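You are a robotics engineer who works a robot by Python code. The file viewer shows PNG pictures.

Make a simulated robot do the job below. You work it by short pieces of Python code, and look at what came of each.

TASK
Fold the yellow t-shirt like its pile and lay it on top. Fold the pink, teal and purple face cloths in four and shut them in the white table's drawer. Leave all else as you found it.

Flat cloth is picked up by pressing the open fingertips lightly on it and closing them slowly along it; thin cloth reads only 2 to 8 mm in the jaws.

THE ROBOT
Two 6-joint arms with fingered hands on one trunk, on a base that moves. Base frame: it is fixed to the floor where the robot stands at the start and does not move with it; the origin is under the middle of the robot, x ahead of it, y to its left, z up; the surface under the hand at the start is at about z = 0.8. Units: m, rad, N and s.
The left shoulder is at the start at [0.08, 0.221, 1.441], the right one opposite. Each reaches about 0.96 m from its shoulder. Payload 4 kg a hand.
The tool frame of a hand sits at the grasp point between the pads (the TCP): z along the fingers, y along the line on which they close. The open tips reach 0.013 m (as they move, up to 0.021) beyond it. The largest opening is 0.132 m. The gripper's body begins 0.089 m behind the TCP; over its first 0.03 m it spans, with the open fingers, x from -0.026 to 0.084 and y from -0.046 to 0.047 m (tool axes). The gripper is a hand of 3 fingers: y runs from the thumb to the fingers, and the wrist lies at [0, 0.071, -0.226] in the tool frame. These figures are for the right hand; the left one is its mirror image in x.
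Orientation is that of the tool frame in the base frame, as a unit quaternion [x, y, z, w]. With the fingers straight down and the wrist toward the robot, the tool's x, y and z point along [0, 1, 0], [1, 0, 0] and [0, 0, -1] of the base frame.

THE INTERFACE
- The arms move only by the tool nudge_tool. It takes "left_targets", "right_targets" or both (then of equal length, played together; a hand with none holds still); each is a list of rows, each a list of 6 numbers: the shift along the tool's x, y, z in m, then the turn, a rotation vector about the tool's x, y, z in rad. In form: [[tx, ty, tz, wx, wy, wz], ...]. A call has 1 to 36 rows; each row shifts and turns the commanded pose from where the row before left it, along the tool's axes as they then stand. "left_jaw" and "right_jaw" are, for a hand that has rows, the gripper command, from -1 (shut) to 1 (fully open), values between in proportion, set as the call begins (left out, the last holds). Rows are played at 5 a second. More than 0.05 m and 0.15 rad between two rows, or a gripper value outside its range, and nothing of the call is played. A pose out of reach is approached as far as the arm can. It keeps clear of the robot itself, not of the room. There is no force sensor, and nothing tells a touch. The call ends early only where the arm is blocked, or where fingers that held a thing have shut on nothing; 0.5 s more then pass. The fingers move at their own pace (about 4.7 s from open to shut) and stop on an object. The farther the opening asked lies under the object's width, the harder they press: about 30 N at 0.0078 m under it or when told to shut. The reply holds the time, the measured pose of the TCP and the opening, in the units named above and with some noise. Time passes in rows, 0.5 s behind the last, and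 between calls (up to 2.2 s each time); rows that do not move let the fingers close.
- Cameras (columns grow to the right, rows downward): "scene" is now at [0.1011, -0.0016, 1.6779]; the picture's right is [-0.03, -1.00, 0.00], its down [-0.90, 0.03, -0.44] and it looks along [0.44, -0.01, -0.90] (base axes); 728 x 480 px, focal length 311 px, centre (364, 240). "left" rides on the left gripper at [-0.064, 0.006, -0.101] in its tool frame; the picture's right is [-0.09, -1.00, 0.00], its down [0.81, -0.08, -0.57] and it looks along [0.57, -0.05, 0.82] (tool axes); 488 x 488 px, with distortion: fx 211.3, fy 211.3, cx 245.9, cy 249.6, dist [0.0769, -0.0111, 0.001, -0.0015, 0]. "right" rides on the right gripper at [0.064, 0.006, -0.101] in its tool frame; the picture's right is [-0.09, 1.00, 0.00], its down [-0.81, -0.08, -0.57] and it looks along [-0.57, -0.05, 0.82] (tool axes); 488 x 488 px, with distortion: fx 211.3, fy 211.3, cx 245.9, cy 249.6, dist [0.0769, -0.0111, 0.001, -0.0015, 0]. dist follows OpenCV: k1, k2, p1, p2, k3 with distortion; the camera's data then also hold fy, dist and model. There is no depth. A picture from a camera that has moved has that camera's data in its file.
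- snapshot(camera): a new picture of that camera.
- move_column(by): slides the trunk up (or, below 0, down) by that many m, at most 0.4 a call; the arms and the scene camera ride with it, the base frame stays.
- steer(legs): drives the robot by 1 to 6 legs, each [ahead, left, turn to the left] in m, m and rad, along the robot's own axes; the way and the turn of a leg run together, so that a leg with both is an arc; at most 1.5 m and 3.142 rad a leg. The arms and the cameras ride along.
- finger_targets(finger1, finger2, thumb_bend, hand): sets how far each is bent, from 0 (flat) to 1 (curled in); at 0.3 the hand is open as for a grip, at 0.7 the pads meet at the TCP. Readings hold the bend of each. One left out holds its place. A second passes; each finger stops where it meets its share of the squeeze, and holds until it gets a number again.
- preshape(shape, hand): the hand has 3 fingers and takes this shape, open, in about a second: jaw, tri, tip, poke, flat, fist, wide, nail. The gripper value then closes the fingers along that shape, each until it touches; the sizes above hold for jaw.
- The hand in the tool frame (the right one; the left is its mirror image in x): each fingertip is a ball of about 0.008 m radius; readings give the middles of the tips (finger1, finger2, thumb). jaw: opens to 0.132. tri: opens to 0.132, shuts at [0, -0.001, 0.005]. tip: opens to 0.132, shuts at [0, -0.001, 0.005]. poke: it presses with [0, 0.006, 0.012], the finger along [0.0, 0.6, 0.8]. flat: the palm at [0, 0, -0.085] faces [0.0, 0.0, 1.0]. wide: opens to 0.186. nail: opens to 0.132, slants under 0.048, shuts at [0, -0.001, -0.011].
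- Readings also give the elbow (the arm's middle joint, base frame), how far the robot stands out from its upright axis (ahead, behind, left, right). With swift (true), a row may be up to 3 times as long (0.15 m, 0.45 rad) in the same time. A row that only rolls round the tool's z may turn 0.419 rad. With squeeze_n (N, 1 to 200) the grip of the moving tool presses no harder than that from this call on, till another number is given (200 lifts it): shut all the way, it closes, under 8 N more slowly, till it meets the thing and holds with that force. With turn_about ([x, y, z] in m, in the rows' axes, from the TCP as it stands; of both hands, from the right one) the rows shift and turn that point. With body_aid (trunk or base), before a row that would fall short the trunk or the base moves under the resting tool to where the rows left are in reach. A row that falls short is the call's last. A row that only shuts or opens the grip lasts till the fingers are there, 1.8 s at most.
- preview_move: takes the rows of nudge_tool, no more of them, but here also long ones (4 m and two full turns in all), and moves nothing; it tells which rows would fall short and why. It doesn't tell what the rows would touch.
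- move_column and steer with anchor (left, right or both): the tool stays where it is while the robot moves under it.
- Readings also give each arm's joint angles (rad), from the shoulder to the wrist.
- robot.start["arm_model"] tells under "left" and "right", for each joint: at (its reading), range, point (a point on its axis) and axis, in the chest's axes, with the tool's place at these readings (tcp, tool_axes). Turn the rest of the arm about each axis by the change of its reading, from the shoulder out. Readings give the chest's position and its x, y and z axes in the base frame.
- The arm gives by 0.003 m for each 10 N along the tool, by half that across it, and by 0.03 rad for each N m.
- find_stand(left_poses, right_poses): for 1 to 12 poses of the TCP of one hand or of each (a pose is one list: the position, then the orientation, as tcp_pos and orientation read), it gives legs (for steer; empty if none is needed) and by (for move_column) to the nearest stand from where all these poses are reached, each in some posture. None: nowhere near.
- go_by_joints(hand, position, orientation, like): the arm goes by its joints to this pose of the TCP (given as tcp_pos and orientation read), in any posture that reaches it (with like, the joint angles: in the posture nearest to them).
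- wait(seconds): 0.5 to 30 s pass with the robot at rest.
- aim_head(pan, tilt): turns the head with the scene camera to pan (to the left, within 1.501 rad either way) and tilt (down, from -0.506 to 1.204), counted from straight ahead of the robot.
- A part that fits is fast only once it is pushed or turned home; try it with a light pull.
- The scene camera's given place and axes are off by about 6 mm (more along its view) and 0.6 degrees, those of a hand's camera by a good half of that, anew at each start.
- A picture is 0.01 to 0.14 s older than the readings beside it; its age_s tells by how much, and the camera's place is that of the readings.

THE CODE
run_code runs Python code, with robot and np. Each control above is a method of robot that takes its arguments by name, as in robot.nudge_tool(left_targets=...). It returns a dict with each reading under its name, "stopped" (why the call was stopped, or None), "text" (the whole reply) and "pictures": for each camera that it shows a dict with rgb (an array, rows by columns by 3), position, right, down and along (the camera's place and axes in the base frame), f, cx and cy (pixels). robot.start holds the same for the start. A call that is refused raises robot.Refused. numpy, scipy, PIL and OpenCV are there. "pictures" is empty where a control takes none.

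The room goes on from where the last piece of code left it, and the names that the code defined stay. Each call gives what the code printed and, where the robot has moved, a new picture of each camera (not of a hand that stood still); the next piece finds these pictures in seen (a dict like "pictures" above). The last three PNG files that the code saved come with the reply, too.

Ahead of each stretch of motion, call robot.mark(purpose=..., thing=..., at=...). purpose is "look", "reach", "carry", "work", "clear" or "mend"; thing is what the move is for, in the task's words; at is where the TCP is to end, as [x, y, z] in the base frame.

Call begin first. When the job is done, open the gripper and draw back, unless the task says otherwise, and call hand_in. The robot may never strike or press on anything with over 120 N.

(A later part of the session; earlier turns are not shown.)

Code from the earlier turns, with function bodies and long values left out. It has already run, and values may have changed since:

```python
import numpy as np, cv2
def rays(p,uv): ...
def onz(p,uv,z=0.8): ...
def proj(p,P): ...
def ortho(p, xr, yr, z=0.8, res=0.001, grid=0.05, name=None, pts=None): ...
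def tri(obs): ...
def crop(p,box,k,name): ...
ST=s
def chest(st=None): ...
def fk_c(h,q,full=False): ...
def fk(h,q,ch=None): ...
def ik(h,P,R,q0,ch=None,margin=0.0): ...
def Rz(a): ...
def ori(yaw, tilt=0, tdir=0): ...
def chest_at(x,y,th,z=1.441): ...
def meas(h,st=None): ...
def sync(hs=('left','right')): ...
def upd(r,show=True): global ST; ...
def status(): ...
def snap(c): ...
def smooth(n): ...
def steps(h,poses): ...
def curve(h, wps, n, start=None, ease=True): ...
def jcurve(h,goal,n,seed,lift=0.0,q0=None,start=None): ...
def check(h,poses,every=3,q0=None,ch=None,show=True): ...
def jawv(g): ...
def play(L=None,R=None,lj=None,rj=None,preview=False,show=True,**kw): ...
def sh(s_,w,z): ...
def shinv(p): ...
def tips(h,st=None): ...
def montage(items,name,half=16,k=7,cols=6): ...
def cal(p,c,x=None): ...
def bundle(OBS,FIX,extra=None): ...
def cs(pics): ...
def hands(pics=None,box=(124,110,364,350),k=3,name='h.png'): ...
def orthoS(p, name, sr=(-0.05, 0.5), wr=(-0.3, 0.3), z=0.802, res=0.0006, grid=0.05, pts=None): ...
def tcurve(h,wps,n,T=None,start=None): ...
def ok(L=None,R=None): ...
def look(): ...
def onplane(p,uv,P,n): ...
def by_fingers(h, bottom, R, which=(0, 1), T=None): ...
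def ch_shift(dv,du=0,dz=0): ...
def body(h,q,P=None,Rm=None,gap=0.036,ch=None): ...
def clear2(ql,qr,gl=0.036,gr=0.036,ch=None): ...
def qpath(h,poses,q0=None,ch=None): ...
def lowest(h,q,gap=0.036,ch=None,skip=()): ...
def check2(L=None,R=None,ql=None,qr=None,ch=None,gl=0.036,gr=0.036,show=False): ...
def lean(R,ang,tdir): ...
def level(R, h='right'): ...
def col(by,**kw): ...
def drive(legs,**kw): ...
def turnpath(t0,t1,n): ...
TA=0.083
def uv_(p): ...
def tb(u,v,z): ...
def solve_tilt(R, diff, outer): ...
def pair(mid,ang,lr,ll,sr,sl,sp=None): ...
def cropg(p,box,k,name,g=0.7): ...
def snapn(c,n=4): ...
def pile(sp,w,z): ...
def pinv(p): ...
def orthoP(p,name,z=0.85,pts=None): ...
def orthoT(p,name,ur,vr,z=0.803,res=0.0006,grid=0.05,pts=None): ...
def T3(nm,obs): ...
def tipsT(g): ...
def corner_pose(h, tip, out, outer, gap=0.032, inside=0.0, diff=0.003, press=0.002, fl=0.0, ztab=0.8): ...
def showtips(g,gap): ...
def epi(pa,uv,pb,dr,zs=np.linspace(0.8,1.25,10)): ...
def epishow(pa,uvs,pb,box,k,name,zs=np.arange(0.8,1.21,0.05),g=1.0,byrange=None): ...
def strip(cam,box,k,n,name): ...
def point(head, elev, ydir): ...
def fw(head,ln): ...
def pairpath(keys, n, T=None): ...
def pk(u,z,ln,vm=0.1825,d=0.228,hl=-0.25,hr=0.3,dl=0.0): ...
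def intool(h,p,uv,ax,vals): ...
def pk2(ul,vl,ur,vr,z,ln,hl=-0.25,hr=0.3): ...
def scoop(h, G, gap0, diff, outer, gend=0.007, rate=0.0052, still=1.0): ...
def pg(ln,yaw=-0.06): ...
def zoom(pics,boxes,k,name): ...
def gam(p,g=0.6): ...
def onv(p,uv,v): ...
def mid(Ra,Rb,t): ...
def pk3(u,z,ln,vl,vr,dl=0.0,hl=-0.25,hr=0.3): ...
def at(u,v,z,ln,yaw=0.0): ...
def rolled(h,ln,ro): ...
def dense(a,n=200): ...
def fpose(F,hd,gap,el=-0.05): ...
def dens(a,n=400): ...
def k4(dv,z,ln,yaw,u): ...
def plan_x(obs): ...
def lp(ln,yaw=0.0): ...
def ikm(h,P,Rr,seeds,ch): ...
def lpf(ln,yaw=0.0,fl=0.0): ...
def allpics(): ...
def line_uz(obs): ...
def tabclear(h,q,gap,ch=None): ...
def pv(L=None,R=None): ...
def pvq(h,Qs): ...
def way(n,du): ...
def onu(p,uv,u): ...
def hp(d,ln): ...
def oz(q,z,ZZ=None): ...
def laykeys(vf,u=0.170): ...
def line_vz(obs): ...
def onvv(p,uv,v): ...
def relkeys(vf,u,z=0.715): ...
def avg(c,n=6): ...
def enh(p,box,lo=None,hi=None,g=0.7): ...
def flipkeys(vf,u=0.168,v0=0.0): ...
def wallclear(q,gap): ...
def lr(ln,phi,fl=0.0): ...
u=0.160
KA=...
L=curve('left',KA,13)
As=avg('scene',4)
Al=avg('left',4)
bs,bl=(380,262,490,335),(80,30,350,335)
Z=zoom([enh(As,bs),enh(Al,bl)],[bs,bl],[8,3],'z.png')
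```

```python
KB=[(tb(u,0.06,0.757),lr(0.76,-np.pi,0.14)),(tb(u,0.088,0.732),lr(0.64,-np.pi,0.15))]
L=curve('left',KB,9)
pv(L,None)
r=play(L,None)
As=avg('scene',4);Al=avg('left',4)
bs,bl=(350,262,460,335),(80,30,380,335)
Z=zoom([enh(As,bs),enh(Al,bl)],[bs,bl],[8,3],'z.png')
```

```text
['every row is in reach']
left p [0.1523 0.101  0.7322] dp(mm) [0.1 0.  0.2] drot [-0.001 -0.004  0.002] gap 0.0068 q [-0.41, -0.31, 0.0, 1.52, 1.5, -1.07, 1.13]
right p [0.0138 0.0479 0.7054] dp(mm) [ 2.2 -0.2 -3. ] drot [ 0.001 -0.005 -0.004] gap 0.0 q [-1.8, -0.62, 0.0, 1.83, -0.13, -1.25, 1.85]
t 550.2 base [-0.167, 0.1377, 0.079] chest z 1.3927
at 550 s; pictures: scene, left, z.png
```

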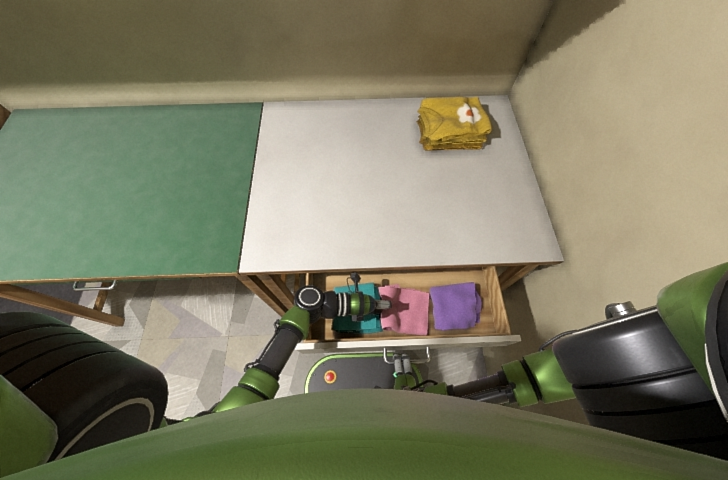

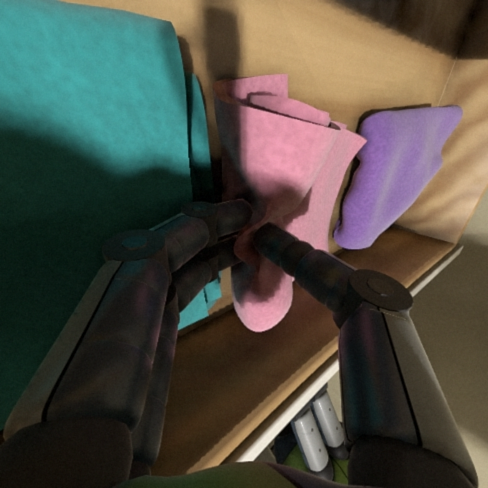

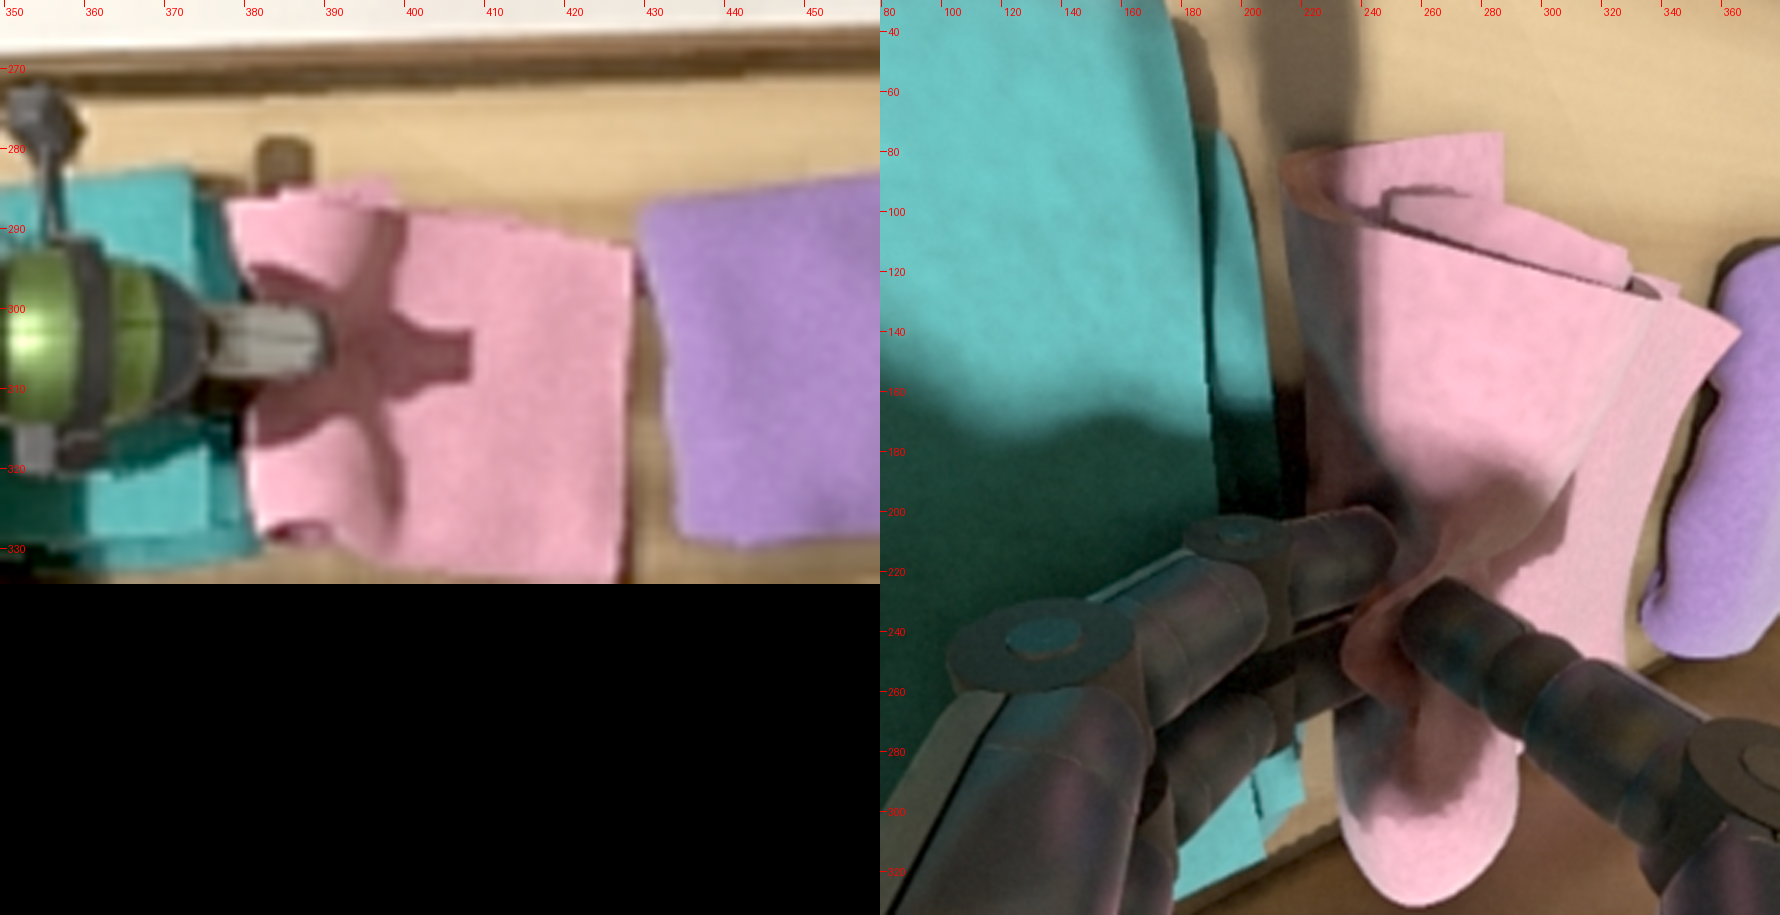

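```python
sync(('left',))
H1=(tb(0.16,0.035,0.88),lr(0.6,-np.pi,0.15));H2=(tb(0.162,-0.135,0.89),lp(0.82,0.28))
LA=curve('left',[(tb(0.16,0.075,0.79),lr(0.62,-np.pi,0.15)),H1],9)
qa,e=ik('left',*H1,np.array(ST['left_joint angles']));qb,e2=ik('left',*H2,np.array([-1.0,0.2,0,1.6,0.1,-1.8,-0.3]));print(qa.round(2),qb.round(2),e,e2)
n=27;LB=[]
for t in smooth(n):
    Rk=fk('left',qa+(qb-qa)*t)[1];LB.append((H1[0]+(H2[0]-H1[0])*t+Rz(TA)@np.array([-0.015,0,0.015])*np.sin(np.pi*t),Rk))
LL=LA[:-1]+LB
check2(LL,None,gl=0.007,gr=0.0);pv(LL,None);print(np.linalg.norm(steps('left',LL)[:,3:],axis=1).max())
Q,E=qpath('left',LL,np.array(ST['left_joint angles']),None);print(min(tabclear('left',q,0.007) for q in Q),min(wallclear(q,0.007) for q in Q))
```

```text
[-0.61 -0.32  0.    2.    1.17 -0.98  1.74] [-1.09  0.19  0.    1.68  0.03 -1.75 -0.19] 5.991539391797388e-10 6.449879540928423e-15
left err 0.0mm@6 dq 0.10 margin 0.26(j5) low (0.717, 'tip') umax 0.232 vmin -0.157 top 0.00 end [-1.09, 0.19, 0.0, 1.68, 0.03, -1.75, -0.19]
clearance (0.073, 'cam', 'fore') @ 27
['every row is in reach']
0.1295813383801898
(0.033, 'cam') (0.055, 'front', 'finger')
at 550 s; pictures: scene
```

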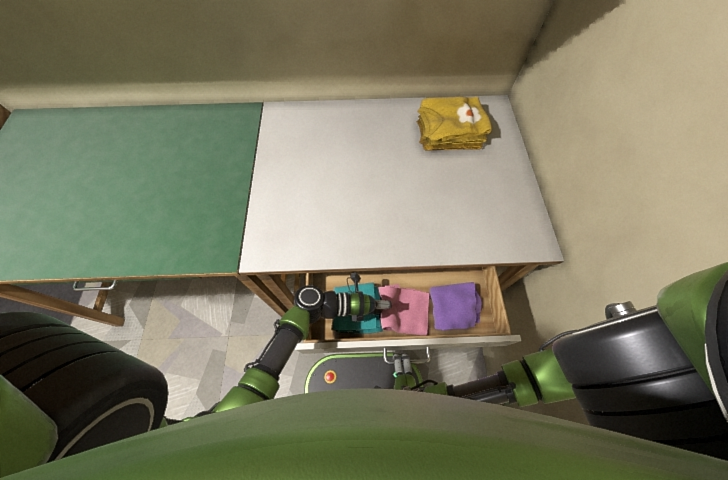

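```python
robot.mark(purpose='mend',thing='pink face cloth',at=H2[0].tolist())
r=play(LL,None)
As=avg('scene',4);Al=avg('left',4);Ar=avg('right',2)
bs,bl=(420,258,510,340),(180,20,440,335)
Z=zoom([enh(As,bs),enh(Al,bl)],[bs,bl],[9,3],'z.png')
print(uv_(meas('left')[0]),uv_(np.array(Al['position'])))
```

```text
left p [ 0.1711 -0.1221  0.8899] dp(mm) [-1.5 -1.  -0.1] drot [0.003 0.001 0.001] gap 0.0065 q [-1.1, 0.18, 0.0, 1.69, 0.02, -1.75, -0.18]
right p [0.0137 0.0478 0.7054] dp(mm) [ 2.1 -0.3 -3. ] drot [ 0.002 -0.006 -0.005] gap 0.0 q [-1.8, -0.62, 0.0, 1.83, -0.13, -1.25, 1.85]
t 557.5 base [-0.167, 0.1378, 0.079] chest z 1.3927
[ 0.16  -0.136  0.89 ] [ 0.084 -0.089  0.963]
at 558 s; pictures: scene, left, z.png
```

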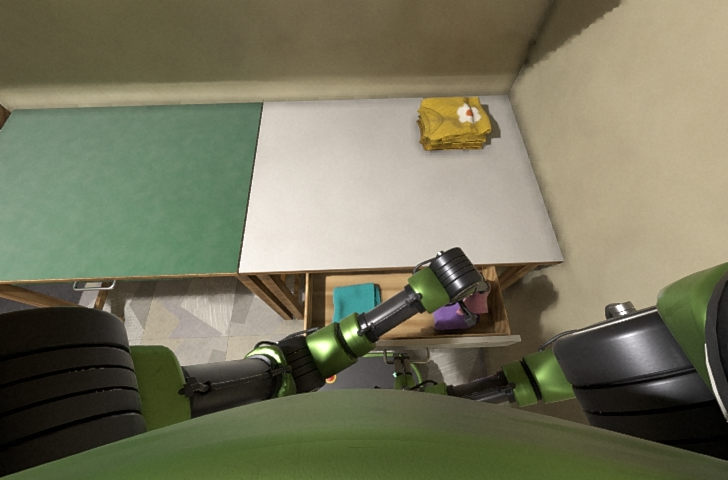

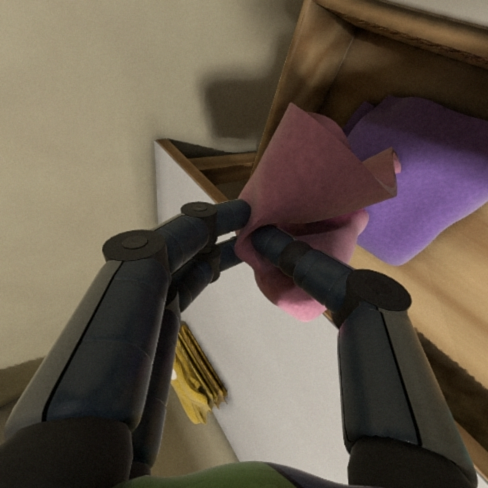

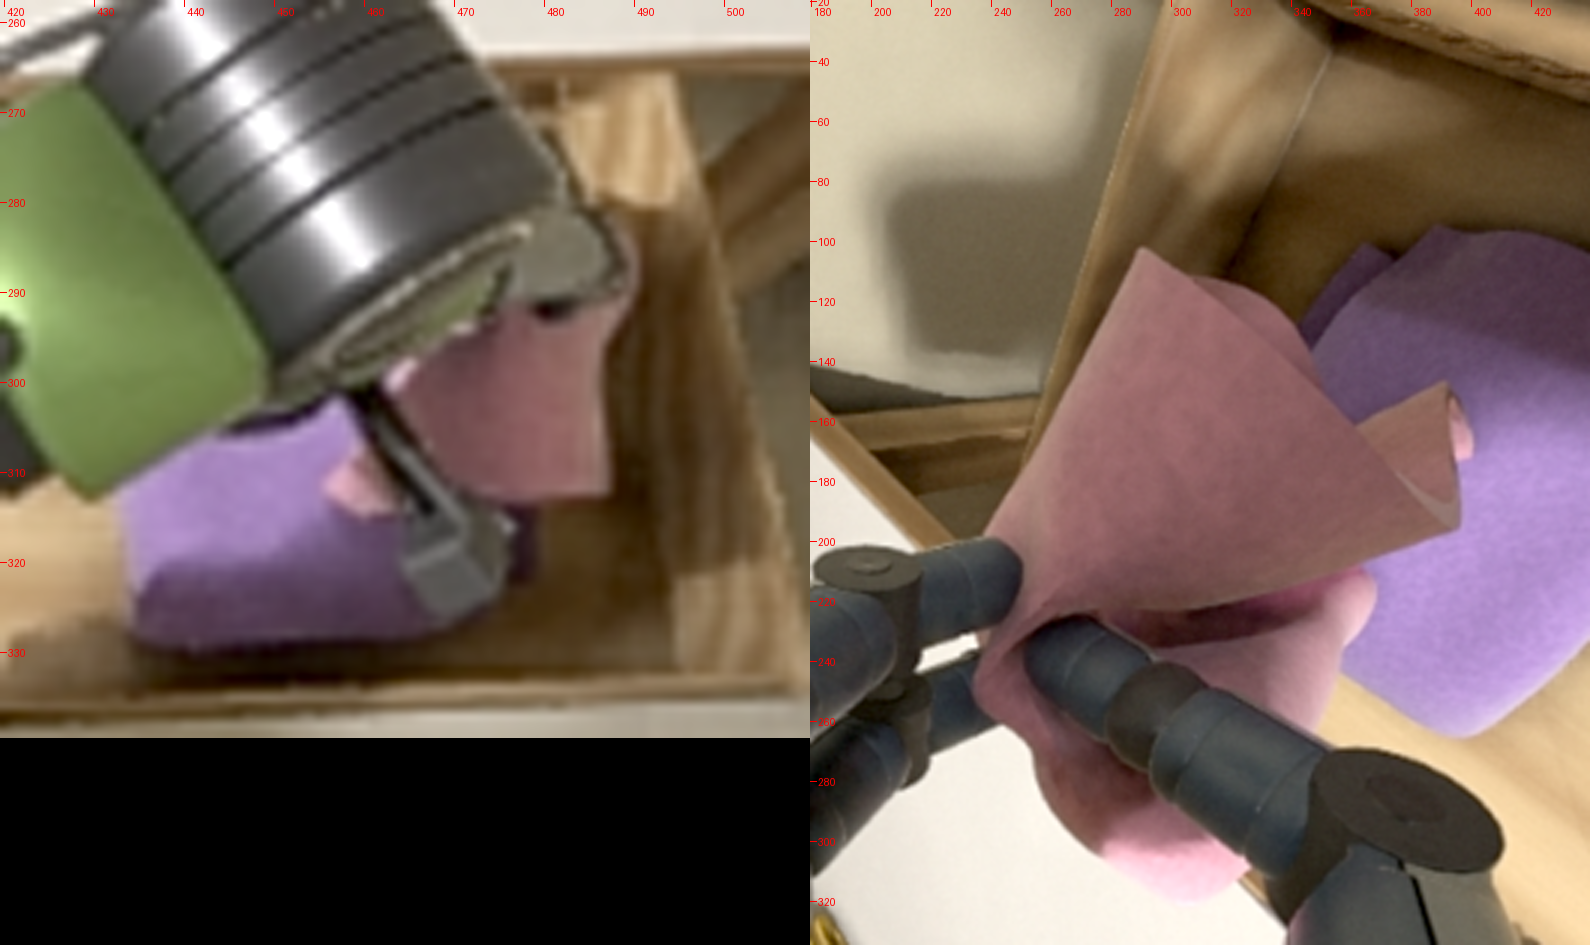

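```python
T3('a',[Z(1470,452),Z(326,488)]);T3('b',[Z(1447,383),Z(375,515)]);T3('top edge',[Z(1142,248),Z(610,492)])
for q in [(1470,452),(1447,383),(1372,590),(326,488),(375,515),(637,280)]: print(q,[oz(q,z) for z in (0.80,0.77,0.75)])
```

```text
a [ 0.134 -0.121  0.754] [[-1.8, 1.7], [0.0, 0.5]]
b [ 0.124 -0.135  0.754] [[-1.5, 3.2], [0.3, 0.7]]
top edge [ 0.109 -0.17   0.852] [[-0.7, 1.5], [0.0, 0.3]]
(1470, 452) [[0.121, -0.113, 0.8], [0.128, -0.118, 0.77], [0.133, -0.121, 0.75]]
(1447, 383) [[0.114, -0.125, 0.8], [0.119, -0.132, 0.77], [0.123, -0.137, 0.75]]
(1372, 590) [[0.154, -0.109, 0.8], [0.167, -0.113, 0.77], [0.176, -0.116, 0.75]]
(326, 488) [[0.125, -0.107, 0.8], [0.131, -0.116, 0.77], [0.136, -0.122, 0.75]]
(375, 515) [[0.116, -0.12, 0.8], [0.123, -0.13, 0.77], [0.127, -0.136, 0.75]]
(637, 280) [[0.186, -0.213, 0.8], [0.194, -0.226, 0.77], [0.2, -0.234, 0.75]]
at 558 s; pictures: none, as the robot has not moved
```

```python
KS=[(tb(0.160,-0.148,0.857),lp(0.82,0.28)),(tb(0.161,-0.13,0.834),lp(0.82,0.28)),(tb(0.164,-0.08,0.818),lp(0.8,0.25)),(tb(0.168,-0.025,0.80),lp(0.78,0.17)),(tb(0.170,0.025,0.77),lp(0.74,0.08)),(tb(0.170,0.068,0.73),lp(0.7,0.0))]
L=curve('left',KS,25)
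check2(L,None,gl=0.007,gr=0.0);pv(L,None)
robot.mark(purpose='carry',thing='pink face cloth',at=KS[-1][0].tolist())
r=play(L,None)
As=avg('scene',4);Al=avg('left',4)
bs,bl=(360,270,490,338),(30,20,400,335)
Z=zoom([enh(As,bs),enh(Al,bl)],[bs,bl],[7,2],'z.png')
bl2=(100,40,370,150);Z2=zoom([enh(Al,bl2)],[bl2],[5],'z2.png')
```

```text
left err 0.0mm@24 dq 0.05 margin 0.27(j5) low (0.711, 'tip') umax 0.228 vmin -0.170 top 0.00 end [-0.71, -0.14, 0.0, 1.62, 0.0, -1.48, -0.86]
clearance (0.08, 'cam', 'fore') @ 0
['every row is in reach']
left p [0.1642 0.0822 0.7302] dp(mm) [0.4 0.3 0.2] drot [-0.    -0.001 -0.004] gap 0.0065 q [-0.72, -0.14, 0.0, 1.63, 0.0, -1.48, -0.85]
right p [0.0137 0.0479 0.7054] dp(mm) [ 2.1 -0.2 -3. ] drot [ 0.002 -0.006 -0.005] gap 0.0 q [-1.8, -0.62, 0.0, 1.83, -0.13, -1.25, 1.85]
t 563.4 base [-0.167, 0.1377, 0.079] chest z 1.3927
at 564 s; pictures: scene, left, z.png, z2.png
```

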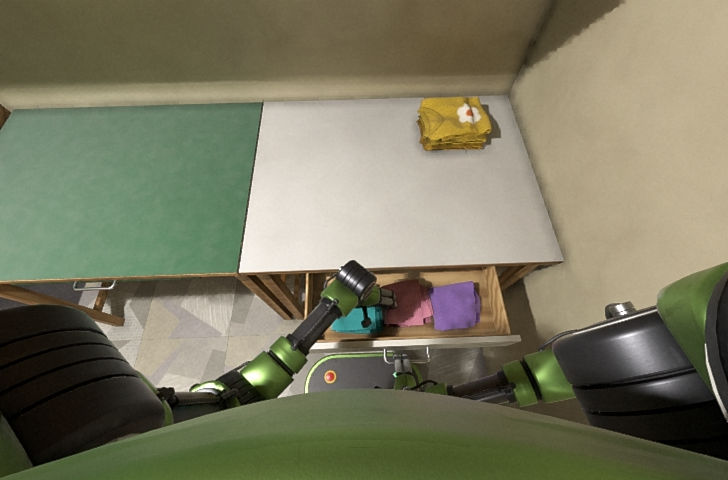

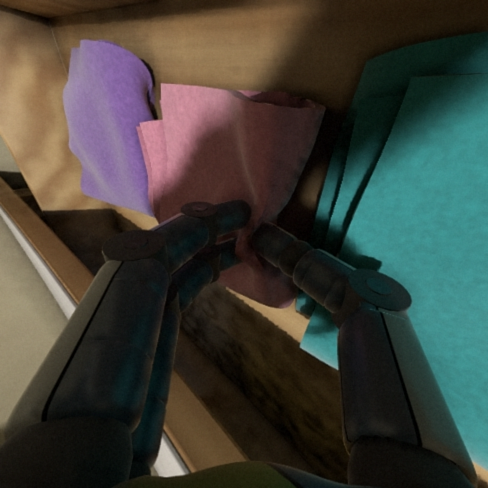

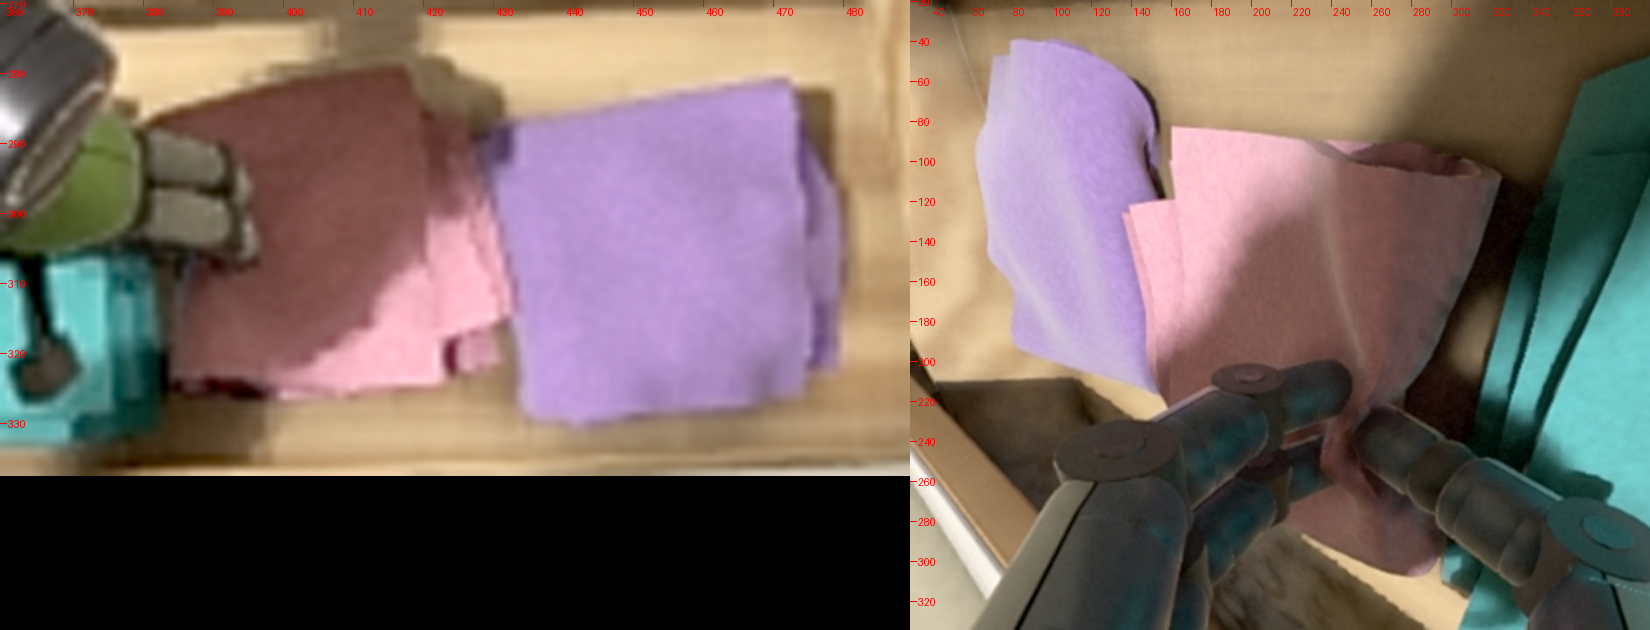

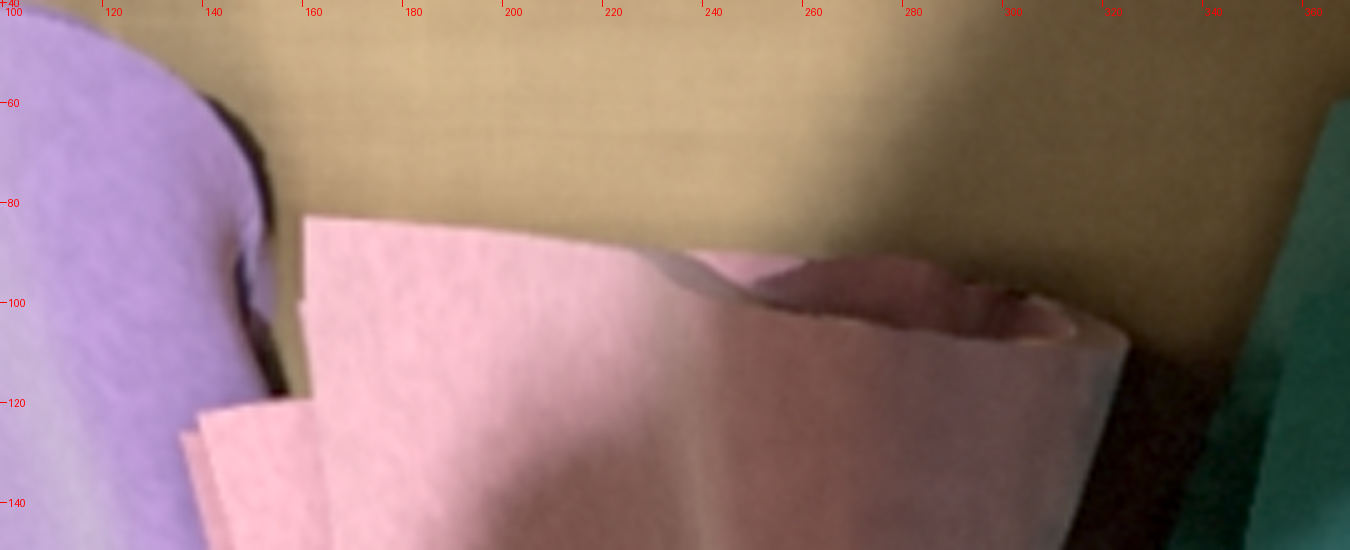

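```python
for nm,ob in [('top',[Z2(305,217),Z(445,385)]),('third',[Z2(200,413),Z(500,323)]),('bottom',[Z2(299,300),Z(495,366)])]: T3(nm,ob)
u=0.170
KR=[(tb(u,0.071,0.736),lp(0.69)),(tb(u,0.088,0.752),lp(0.66)),(tb(u-0.01,0.085,0.795),lp(0.6)),(tb(0.125,-0.05,0.795),lp(0.55)),(tb(0.108,-0.15,0.772),lp(0.45))]
LR=tcurve('left',KR,24,T=[0.17,0.3,0.45,0.76,1])
check2(LR,None,gl=0.03,gr=0.0);pv(LR,None)
Q,E=qpath('left',LR,np.array(ST['left_joint angles']),None);print(min(wallclear(q,0.03) for q in Q),[round(float((np.array(tipsT(0.03))@x[1].T+x[0])[:,2].min()-0.008),3) for x in LR])
```

```text
top [ 0.11  -0.033  0.71 ] [[-0.1, 1.1], [-0.0, 0.2]]
third [ 0.134 -0.057  0.715] [[0.0, 0.1], [0.0, 0.0]]
bottom [ 0.12  -0.057  0.697] [[-0.0, 0.8], [0.0, 0.2]]
left err 0.0mm@0 dq 0.10 margin 0.19(j5) low (0.703, 'tip') umax 0.228 vmin -0.187 top 0.00 end [-1.21, 0.4, 0.0, 1.11, -0.09, -1.75, -0.37]
clearance (0.059, 'wrist', 'fore') @ 23
['every row is in reach']
(0.015, 'front', 'tip') [0.704, 0.704, 0.705, 0.707, 0.709, 0.713, 0.72, 0.728, 0.744, 0.762, 0.77, 0.77, 0.77, 0.771, 0.771, 0.771, 0.771, 0.771, 0.769, 0.765, 0.759, 0.754, 0.751, 0.75]
at 567 s; pictures: scene
```

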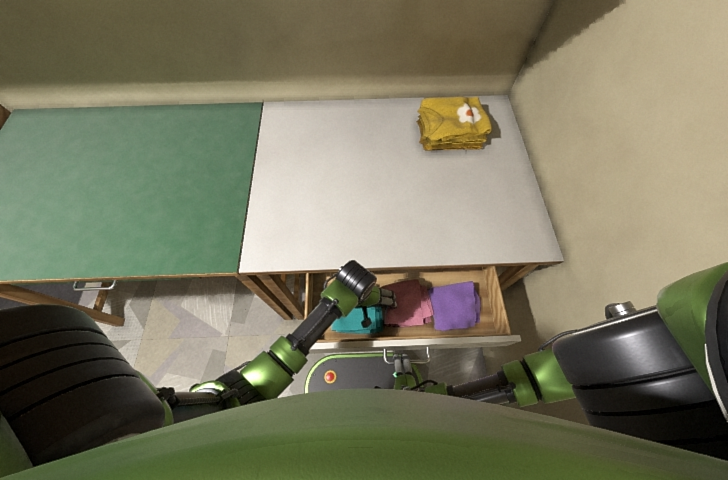

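```python
r=play(curve('left',[(tb(u,0.078,0.728),lp(0.7))],3),None,show=False)
KR=[(tb(u,0.081,0.735),lp(0.69)),(tb(u,0.098,0.752),lp(0.66)),(tb(u-0.01,0.098,0.795),lp(0.6))]
LR=tcurve('left',KR,11,T=[0.4,0.7,1])
robot.mark(purpose='clear',thing='pink face cloth',at=KR[-1][0].tolist())
r=play(LR,None,lj=0.036)
As=avg('scene',4);Al=avg('left',4)
bs,bl=(340,270,490,338),(60,20,440,280)
Z=zoom([enh(As,bs),enh(Al,bl)],[bs,bl],[6,2],'z.png')
```

```text
left p [0.1509 0.1105 0.7943] dp(mm) [-0.4 -0.4 -0.7] drot [ 0.003 -0.    -0.003] gap 0.0364 q [-0.72, -0.19, 0.0, 1.88, -0.08, -1.76, -0.86]
right p [0.0136 0.0479 0.7054] dp(mm) [ 2.  -0.2 -3. ] drot [ 0.002 -0.006 -0.005] gap 0.0 q [-1.8, -0.62, 0.0, 1.83, -0.13, -1.25, 1.85]
t 572.9 base [-0.167, 0.1377, 0.079] chest z 1.3927
at 573 s; pictures: scene, left, z.png
```

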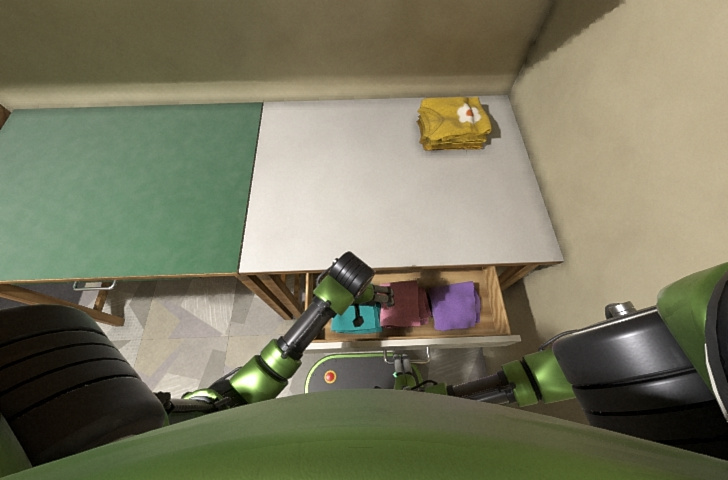

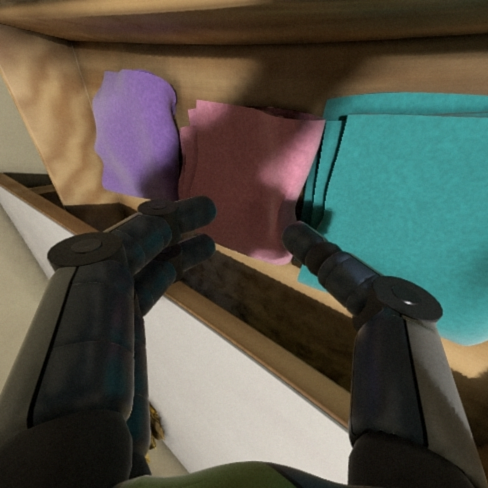

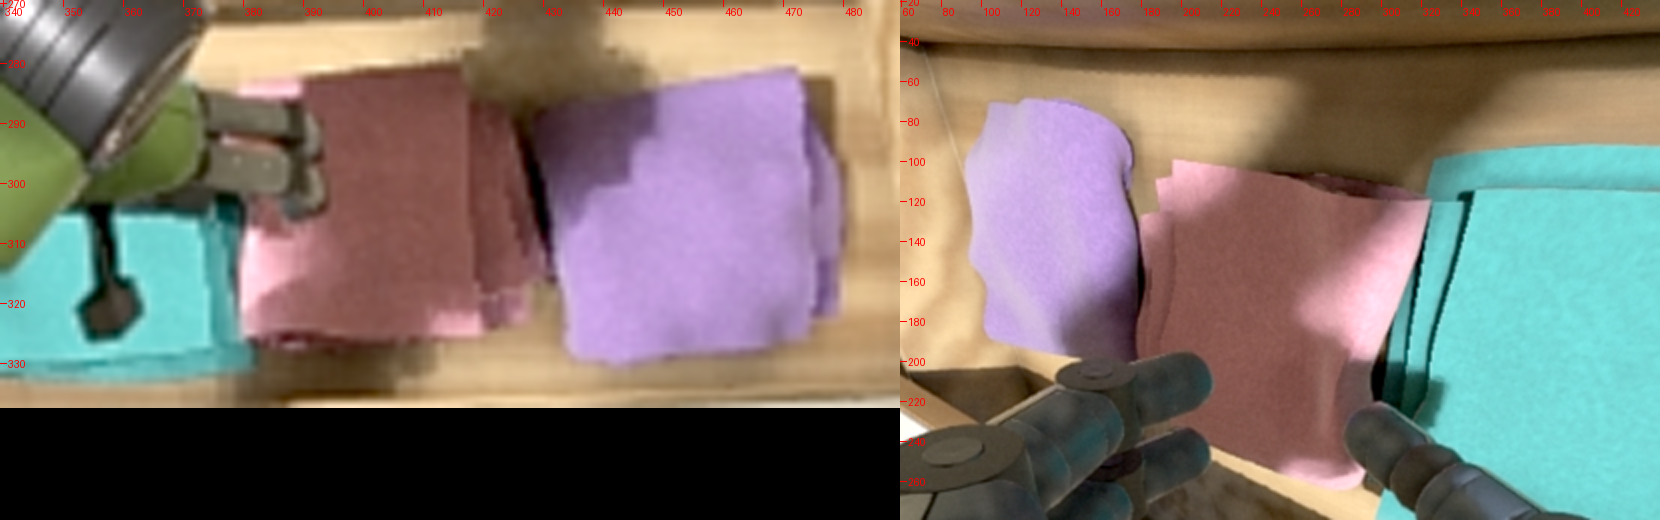

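```python
KL=[(tb(0.125,-0.04,0.795),lp(0.55)),(tb(0.108,-0.15,0.775),lp(0.45))]
L=curve('left',KL,13)
check2(L,None,gl=0.036,gr=0.0);pv(L,None)
robot.mark(purpose='look',thing='purple face cloth',at=KL[-1][0].tolist())
r=play(L,None)
Al=avg('left',8);print(uv_(np.array(Al['position'])))
print([proj(Al,tb(0.1,v,0.70))[0].round(0) for v in (-0.07,-0.21,0.09)])
bl=(190,100,460,230)
Z=zoom([enh(Al,bl,g=0.6)],[bl],[6],'z.png')
```

```text
left err 0.0mm@0 dq 0.11 margin 0.18(j5) low (0.751, 'tip') umax 0.217 vmin -0.188 top 0.00 end [-1.21, 0.4, 0.0, 1.13, -0.09, -1.76, -0.37]
clearance (0.059, 'wrist', 'fore') @ 12
['every row is in reach']
left p [ 0.1191 -0.1409  0.775 ] dp(mm) [-1.  -0.4  0. ] drot [ 0.004 -0.003 -0.   ] gap 0.0364 q [-1.22, 0.39, 0.0, 1.14, -0.09, -1.77, -0.35]
right p [0.0135 0.0478 0.7054] dp(mm) [ 1.9 -0.3 -3. ] drot [ 0.002 -0.006 -0.005] gap 0.0 q [-1.8, -0.62, 0.0, 1.83, -0.13, -1.25, 1.85]
t 576.1 base [-0.167, 0.1377, 0.079] chest z 1.3927
[ 0.047 -0.115  0.867]
[array([410., 212.]), array([225., 171.]), array([-1000., -1000.])]
at 576 s; pictures: scene, left, z.png
```

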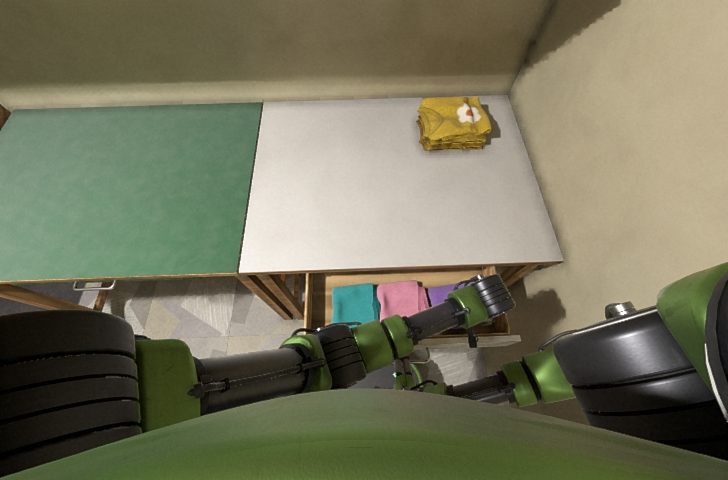

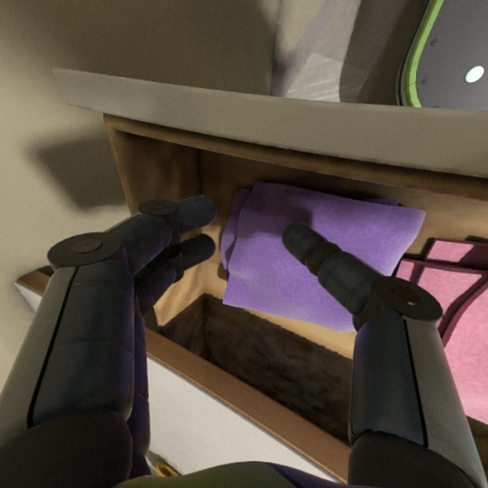

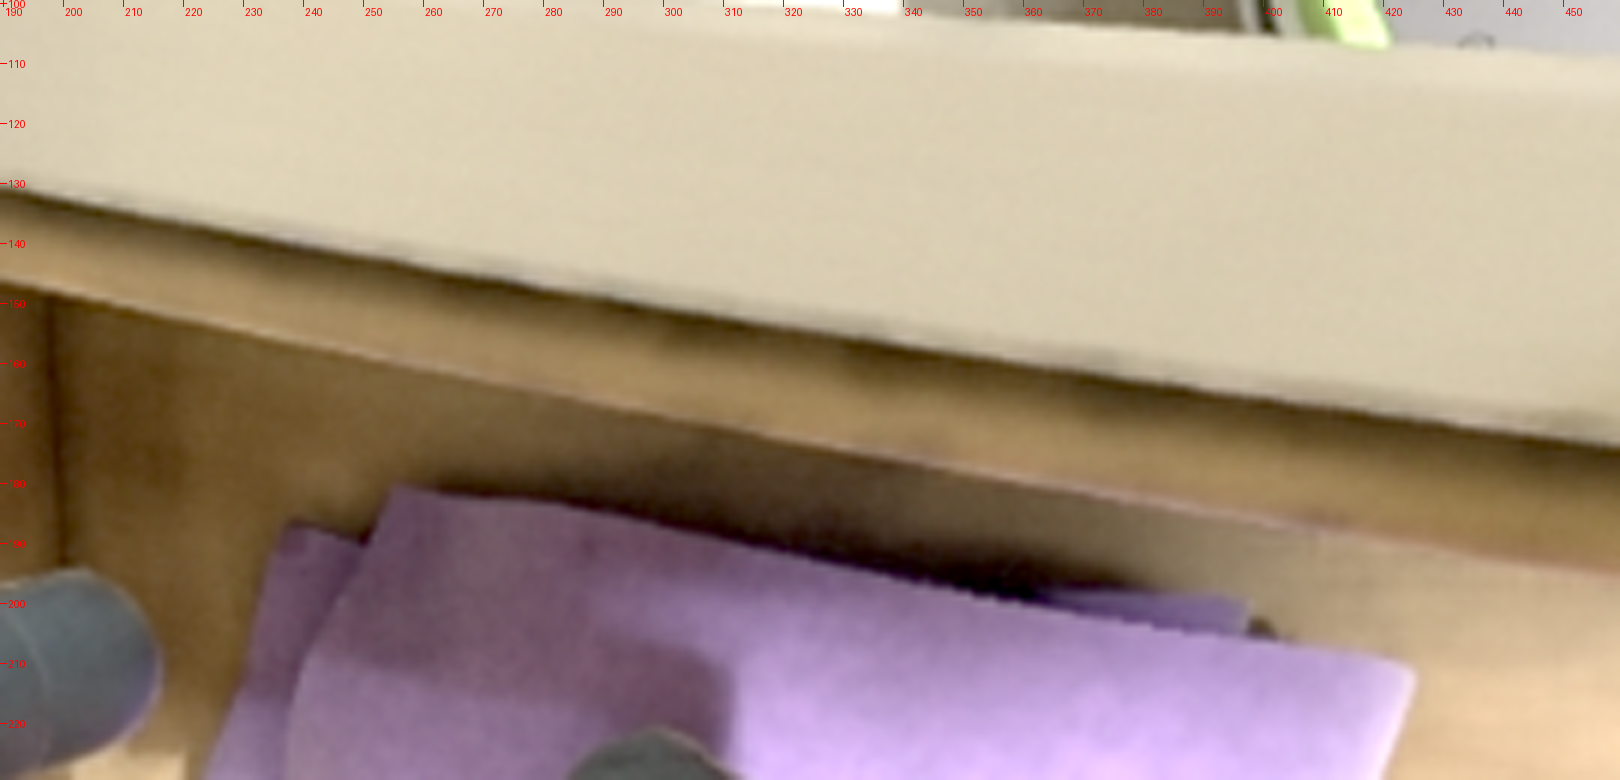

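```python
Al2=avg('left',12)
bl=(215,165,440,340)
Z=zoom([enh(Al2,bl,lo=0,hi=130,g=0.55)],[bl],[6],'z.png')
print(uv_(np.array(Al2['position'])))
```

```text
[ 0.047 -0.115  0.867]
at 576 s; pictures: z.png
```

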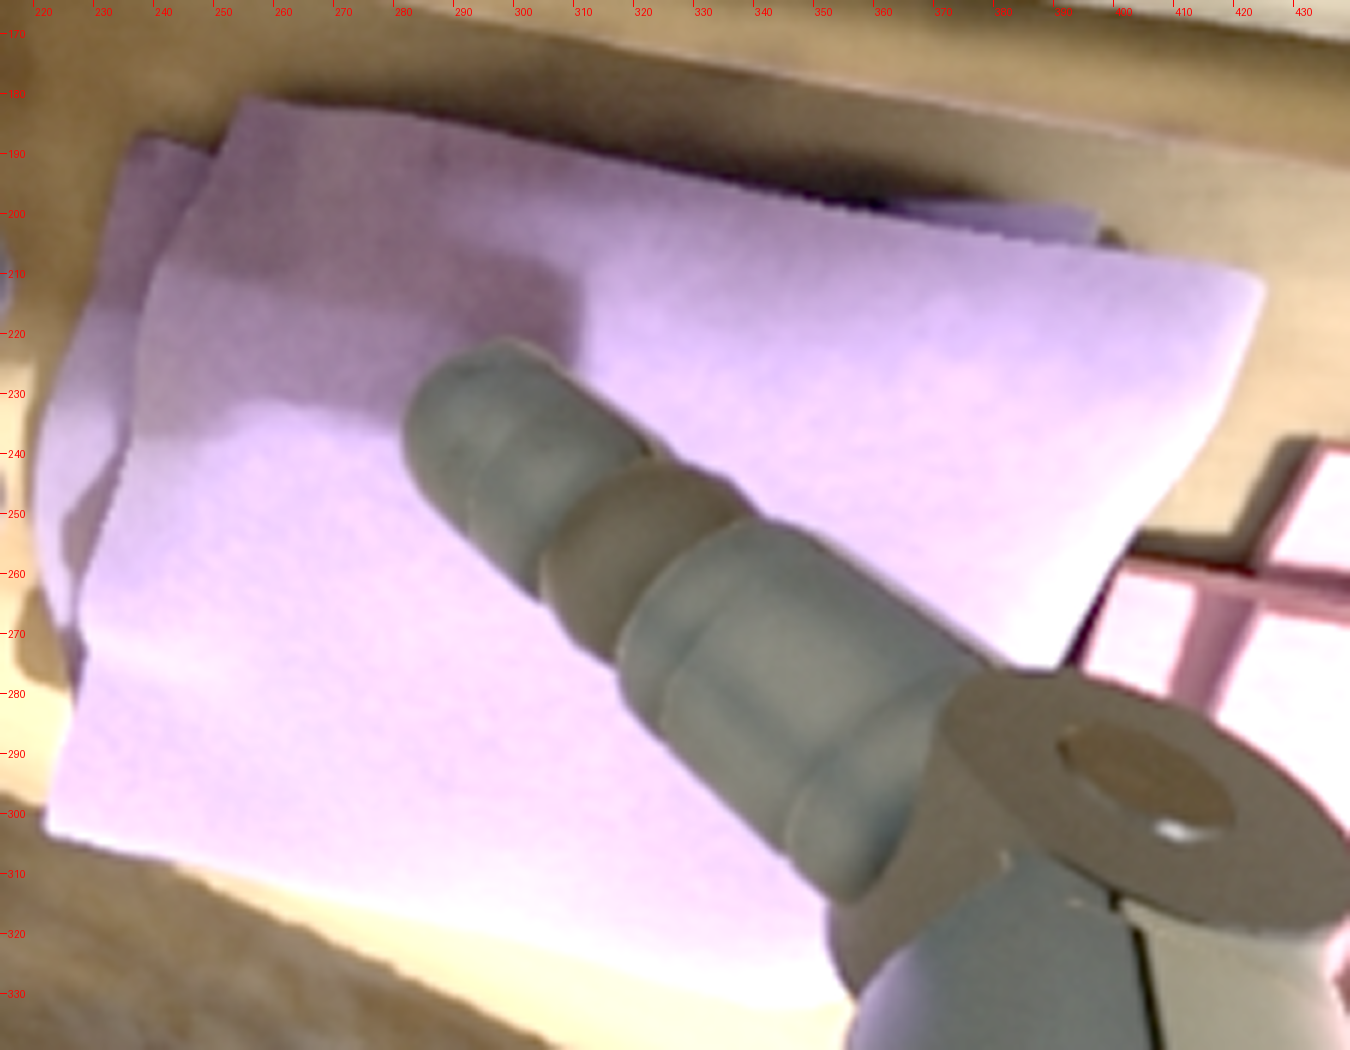

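```python
A8=dict(enh(As,(340,270,490,338),g=0.8))
orthoT(A8,'o.png',(0.06,0.28),(-0.26,0.12),z=0.702,res=0.00027,grid=0.02)
```

```text
at 576 s; pictures: o.png
```

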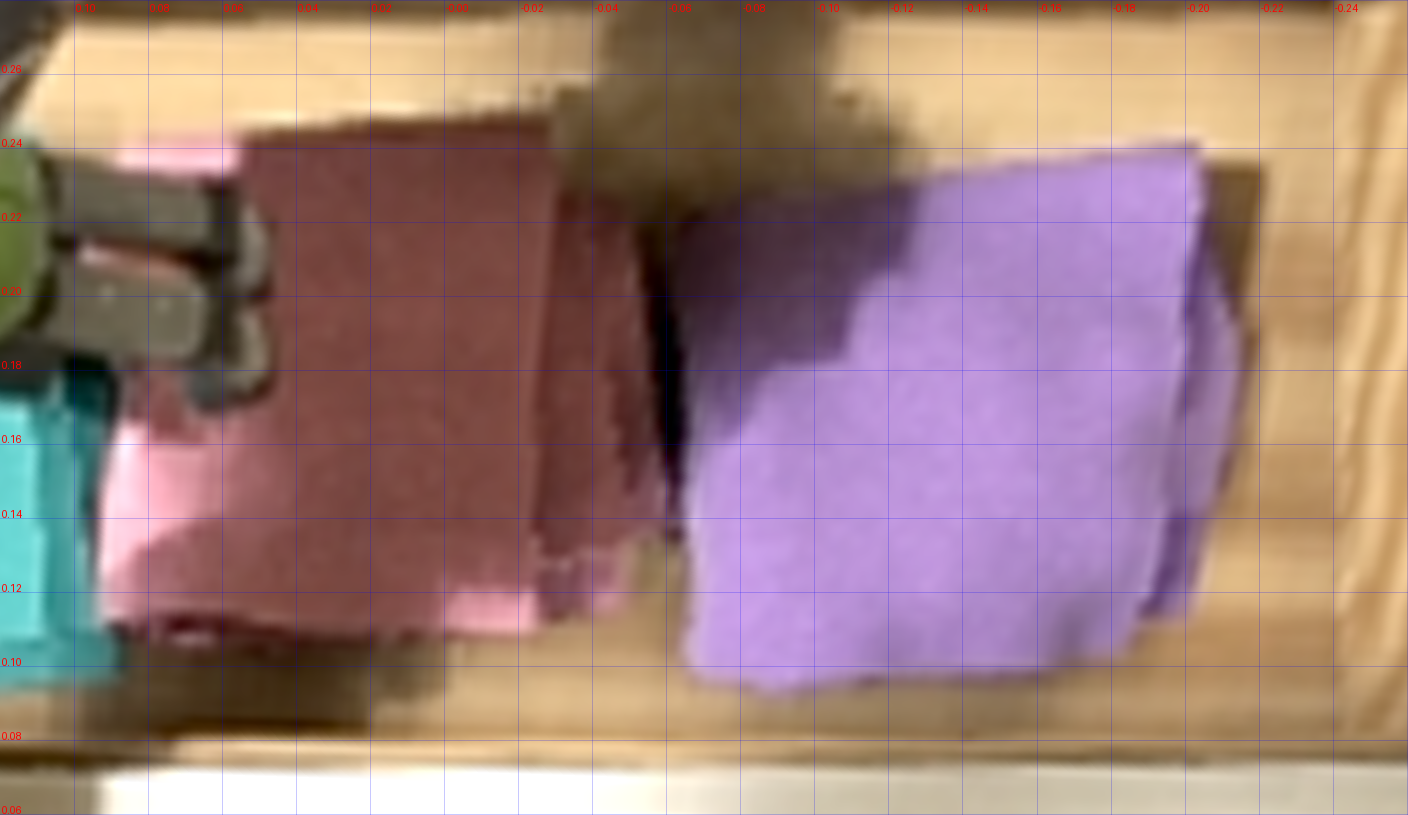

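```python
P130=look();status()
sync(('left',))
g0=0.04;Tt=tipsT(g0)
def presspose(v,diff,zf=0.705,u=0.162):
    Rk=solve_tilt(lp(0.0),diff,'thumb');return by_fingers('left',tb(u,v,zf),Rk,(0,1),Tt)
PA=presspose(-0.110,-0.006);PB=presspose(-0.136,-0.006);PC=presspose(-0.136,0.017)
for p in (PA,PB,PC): print(np.round([uv_(p[0]+p[1]@np.array(t)) for t in Tt],3).tolist(),ikm('left',*p,[ST['left_joint angles']],None))
L=curve('left',[(tb(0.145,-0.10,0.765),lp(0.2)),(PA[0]+[0,0,0.02],PA[1]),PA],12)
L2=curve('left',[PB],6,start=PA);L3=curve('left',[PC],5,start=PB)
check2(L+L2+L3,None,gl=0.04,gr=0.0);pv(L+L2+L3,None)
Q,E=qpath('left',L+L2+L3,np.array(ST['left_joint angles']),None);print(min(wallclear(q,0.04) for q in Q),min(tabclear('left',q,0.04) for q in Q))
```

```text
left p [ 0.1191 -0.1409  0.775 ] dp(mm) [-1.  -0.4  0. ] drot [ 0.004 -0.003 -0.   ] gap 0.0364 q [-1.22, 0.39, 0.0, 1.14, -0.09, -1.77, -0.35]
right p [0.0135 0.0478 0.7054] dp(mm) [ 1.9 -0.3 -3. ] drot [ 0.002 -0.006 -0.005] gap 0.0 q [-1.8, -0.62, 0.0, 1.83, -0.13, -1.25, 1.85]
t 576.1 base [-0.167, 0.1377, 0.079] chest z 1.3927
[[0.174, -0.11, 0.713], [0.15, -0.11, 0.713], [0.162, -0.053, 0.719]] ([-1.16, 0.81, 0.0, 0.21, -0.29, -1.72, -0.35], np.float64(0.022))
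[[0.174, -0.136, 0.713], [0.15, -0.136, 0.713], [0.162, -0.079, 0.719]] ([-1.17, 0.83, 0.0, 0.21, -0.28, -1.71, -0.34], np.float64(0.037))
[[0.174, -0.136, 0.713], [0.15, -0.136, 0.713], [0.162, -0.082, 0.695]] ([-1.1, 0.49, 0.0, 0.79, -0.15, -1.59, -0.45], np.float64(0.0))
left err 37.1mm@17 dq 0.34 margin 0.09(j5) low (0.686, 'tip') umax 0.220 vmin -0.221 top 0.00 end [-1.1, 0.49, 0.0, 0.79, -0.15, -1.59, -0.45]
clearance (0.059, 'wrist', 'fore') @ 0
['left hand would fall short: row 9, 10, 11, 13, 14, 15, 16, 17 (row 9: the arm is stretched; short by 0.004 m and 0.035 rad; another posture of the arm reaches the last pose; with body_aid the robot looks for a place from which the rows are in reach)']
(0.017, 'front', 'tip') (0.065, 'flange')
at 576 s; pictures: scene
```

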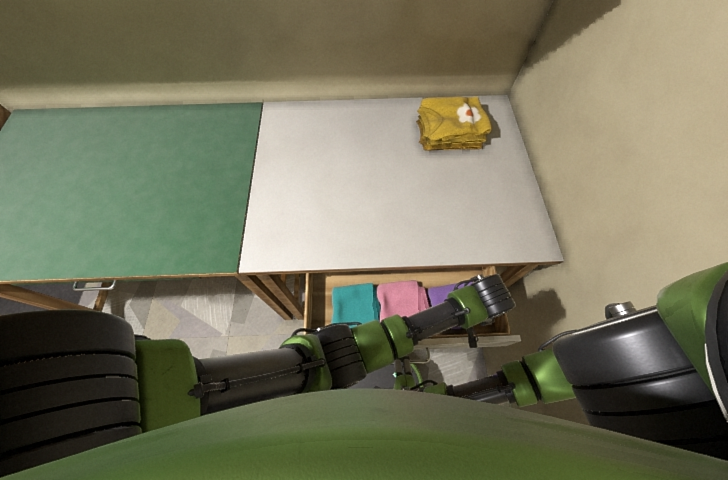

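```python
def thumbpose(v,zb,ln,u=0.162): return by_fingers('left',tb(u,v,zb),lp(ln),(2,),Tt)
PA=thumbpose(-0.100,0.704,0.55);PB=thumbpose(-0.126,0.704,0.55)
L=curve('left',[(tb(0.145,-0.135,0.762),lp(0.52)),(PA[0]+[0,0,0.018],PA[1]),PA],10)
L2=curve('left',[PB],6,start=PA)
check2(L+L2,None,gl=0.04,gr=0.0);pv(L+L2,None)
for p in (PA,PB): print(np.round([uv_(p[0]+p[1]@np.array(t)) for t in Tt],3).tolist())
Q,E=qpath('left',L+L2,np.array(ST['left_joint angles']),None);print(min(wallclear(q,0.04) for q in Q),min(tabclear('left',q,0.04) for q in Q))
```

```text
left err 0.0mm@10 dq 0.04 margin 0.25(j5) low (0.704, 'tip') umax 0.220 vmin -0.189 top 0.00 end [-1.09, 0.44, 0.0, 0.92, -0.06, -1.49, -0.46]
clearance (0.06, 'wrist', 'fore') @ 0
['every row is in reach']
[[0.174, -0.149, 0.741], [0.15, -0.149, 0.741], [0.162, -0.1, 0.712]]
[[0.174, -0.175, 0.741], [0.15, -0.175, 0.741], [0.162, -0.126, 0.712]]
(0.017, 'front', 'tip') (0.067, 'palm')
at 576 s; pictures: scene
```

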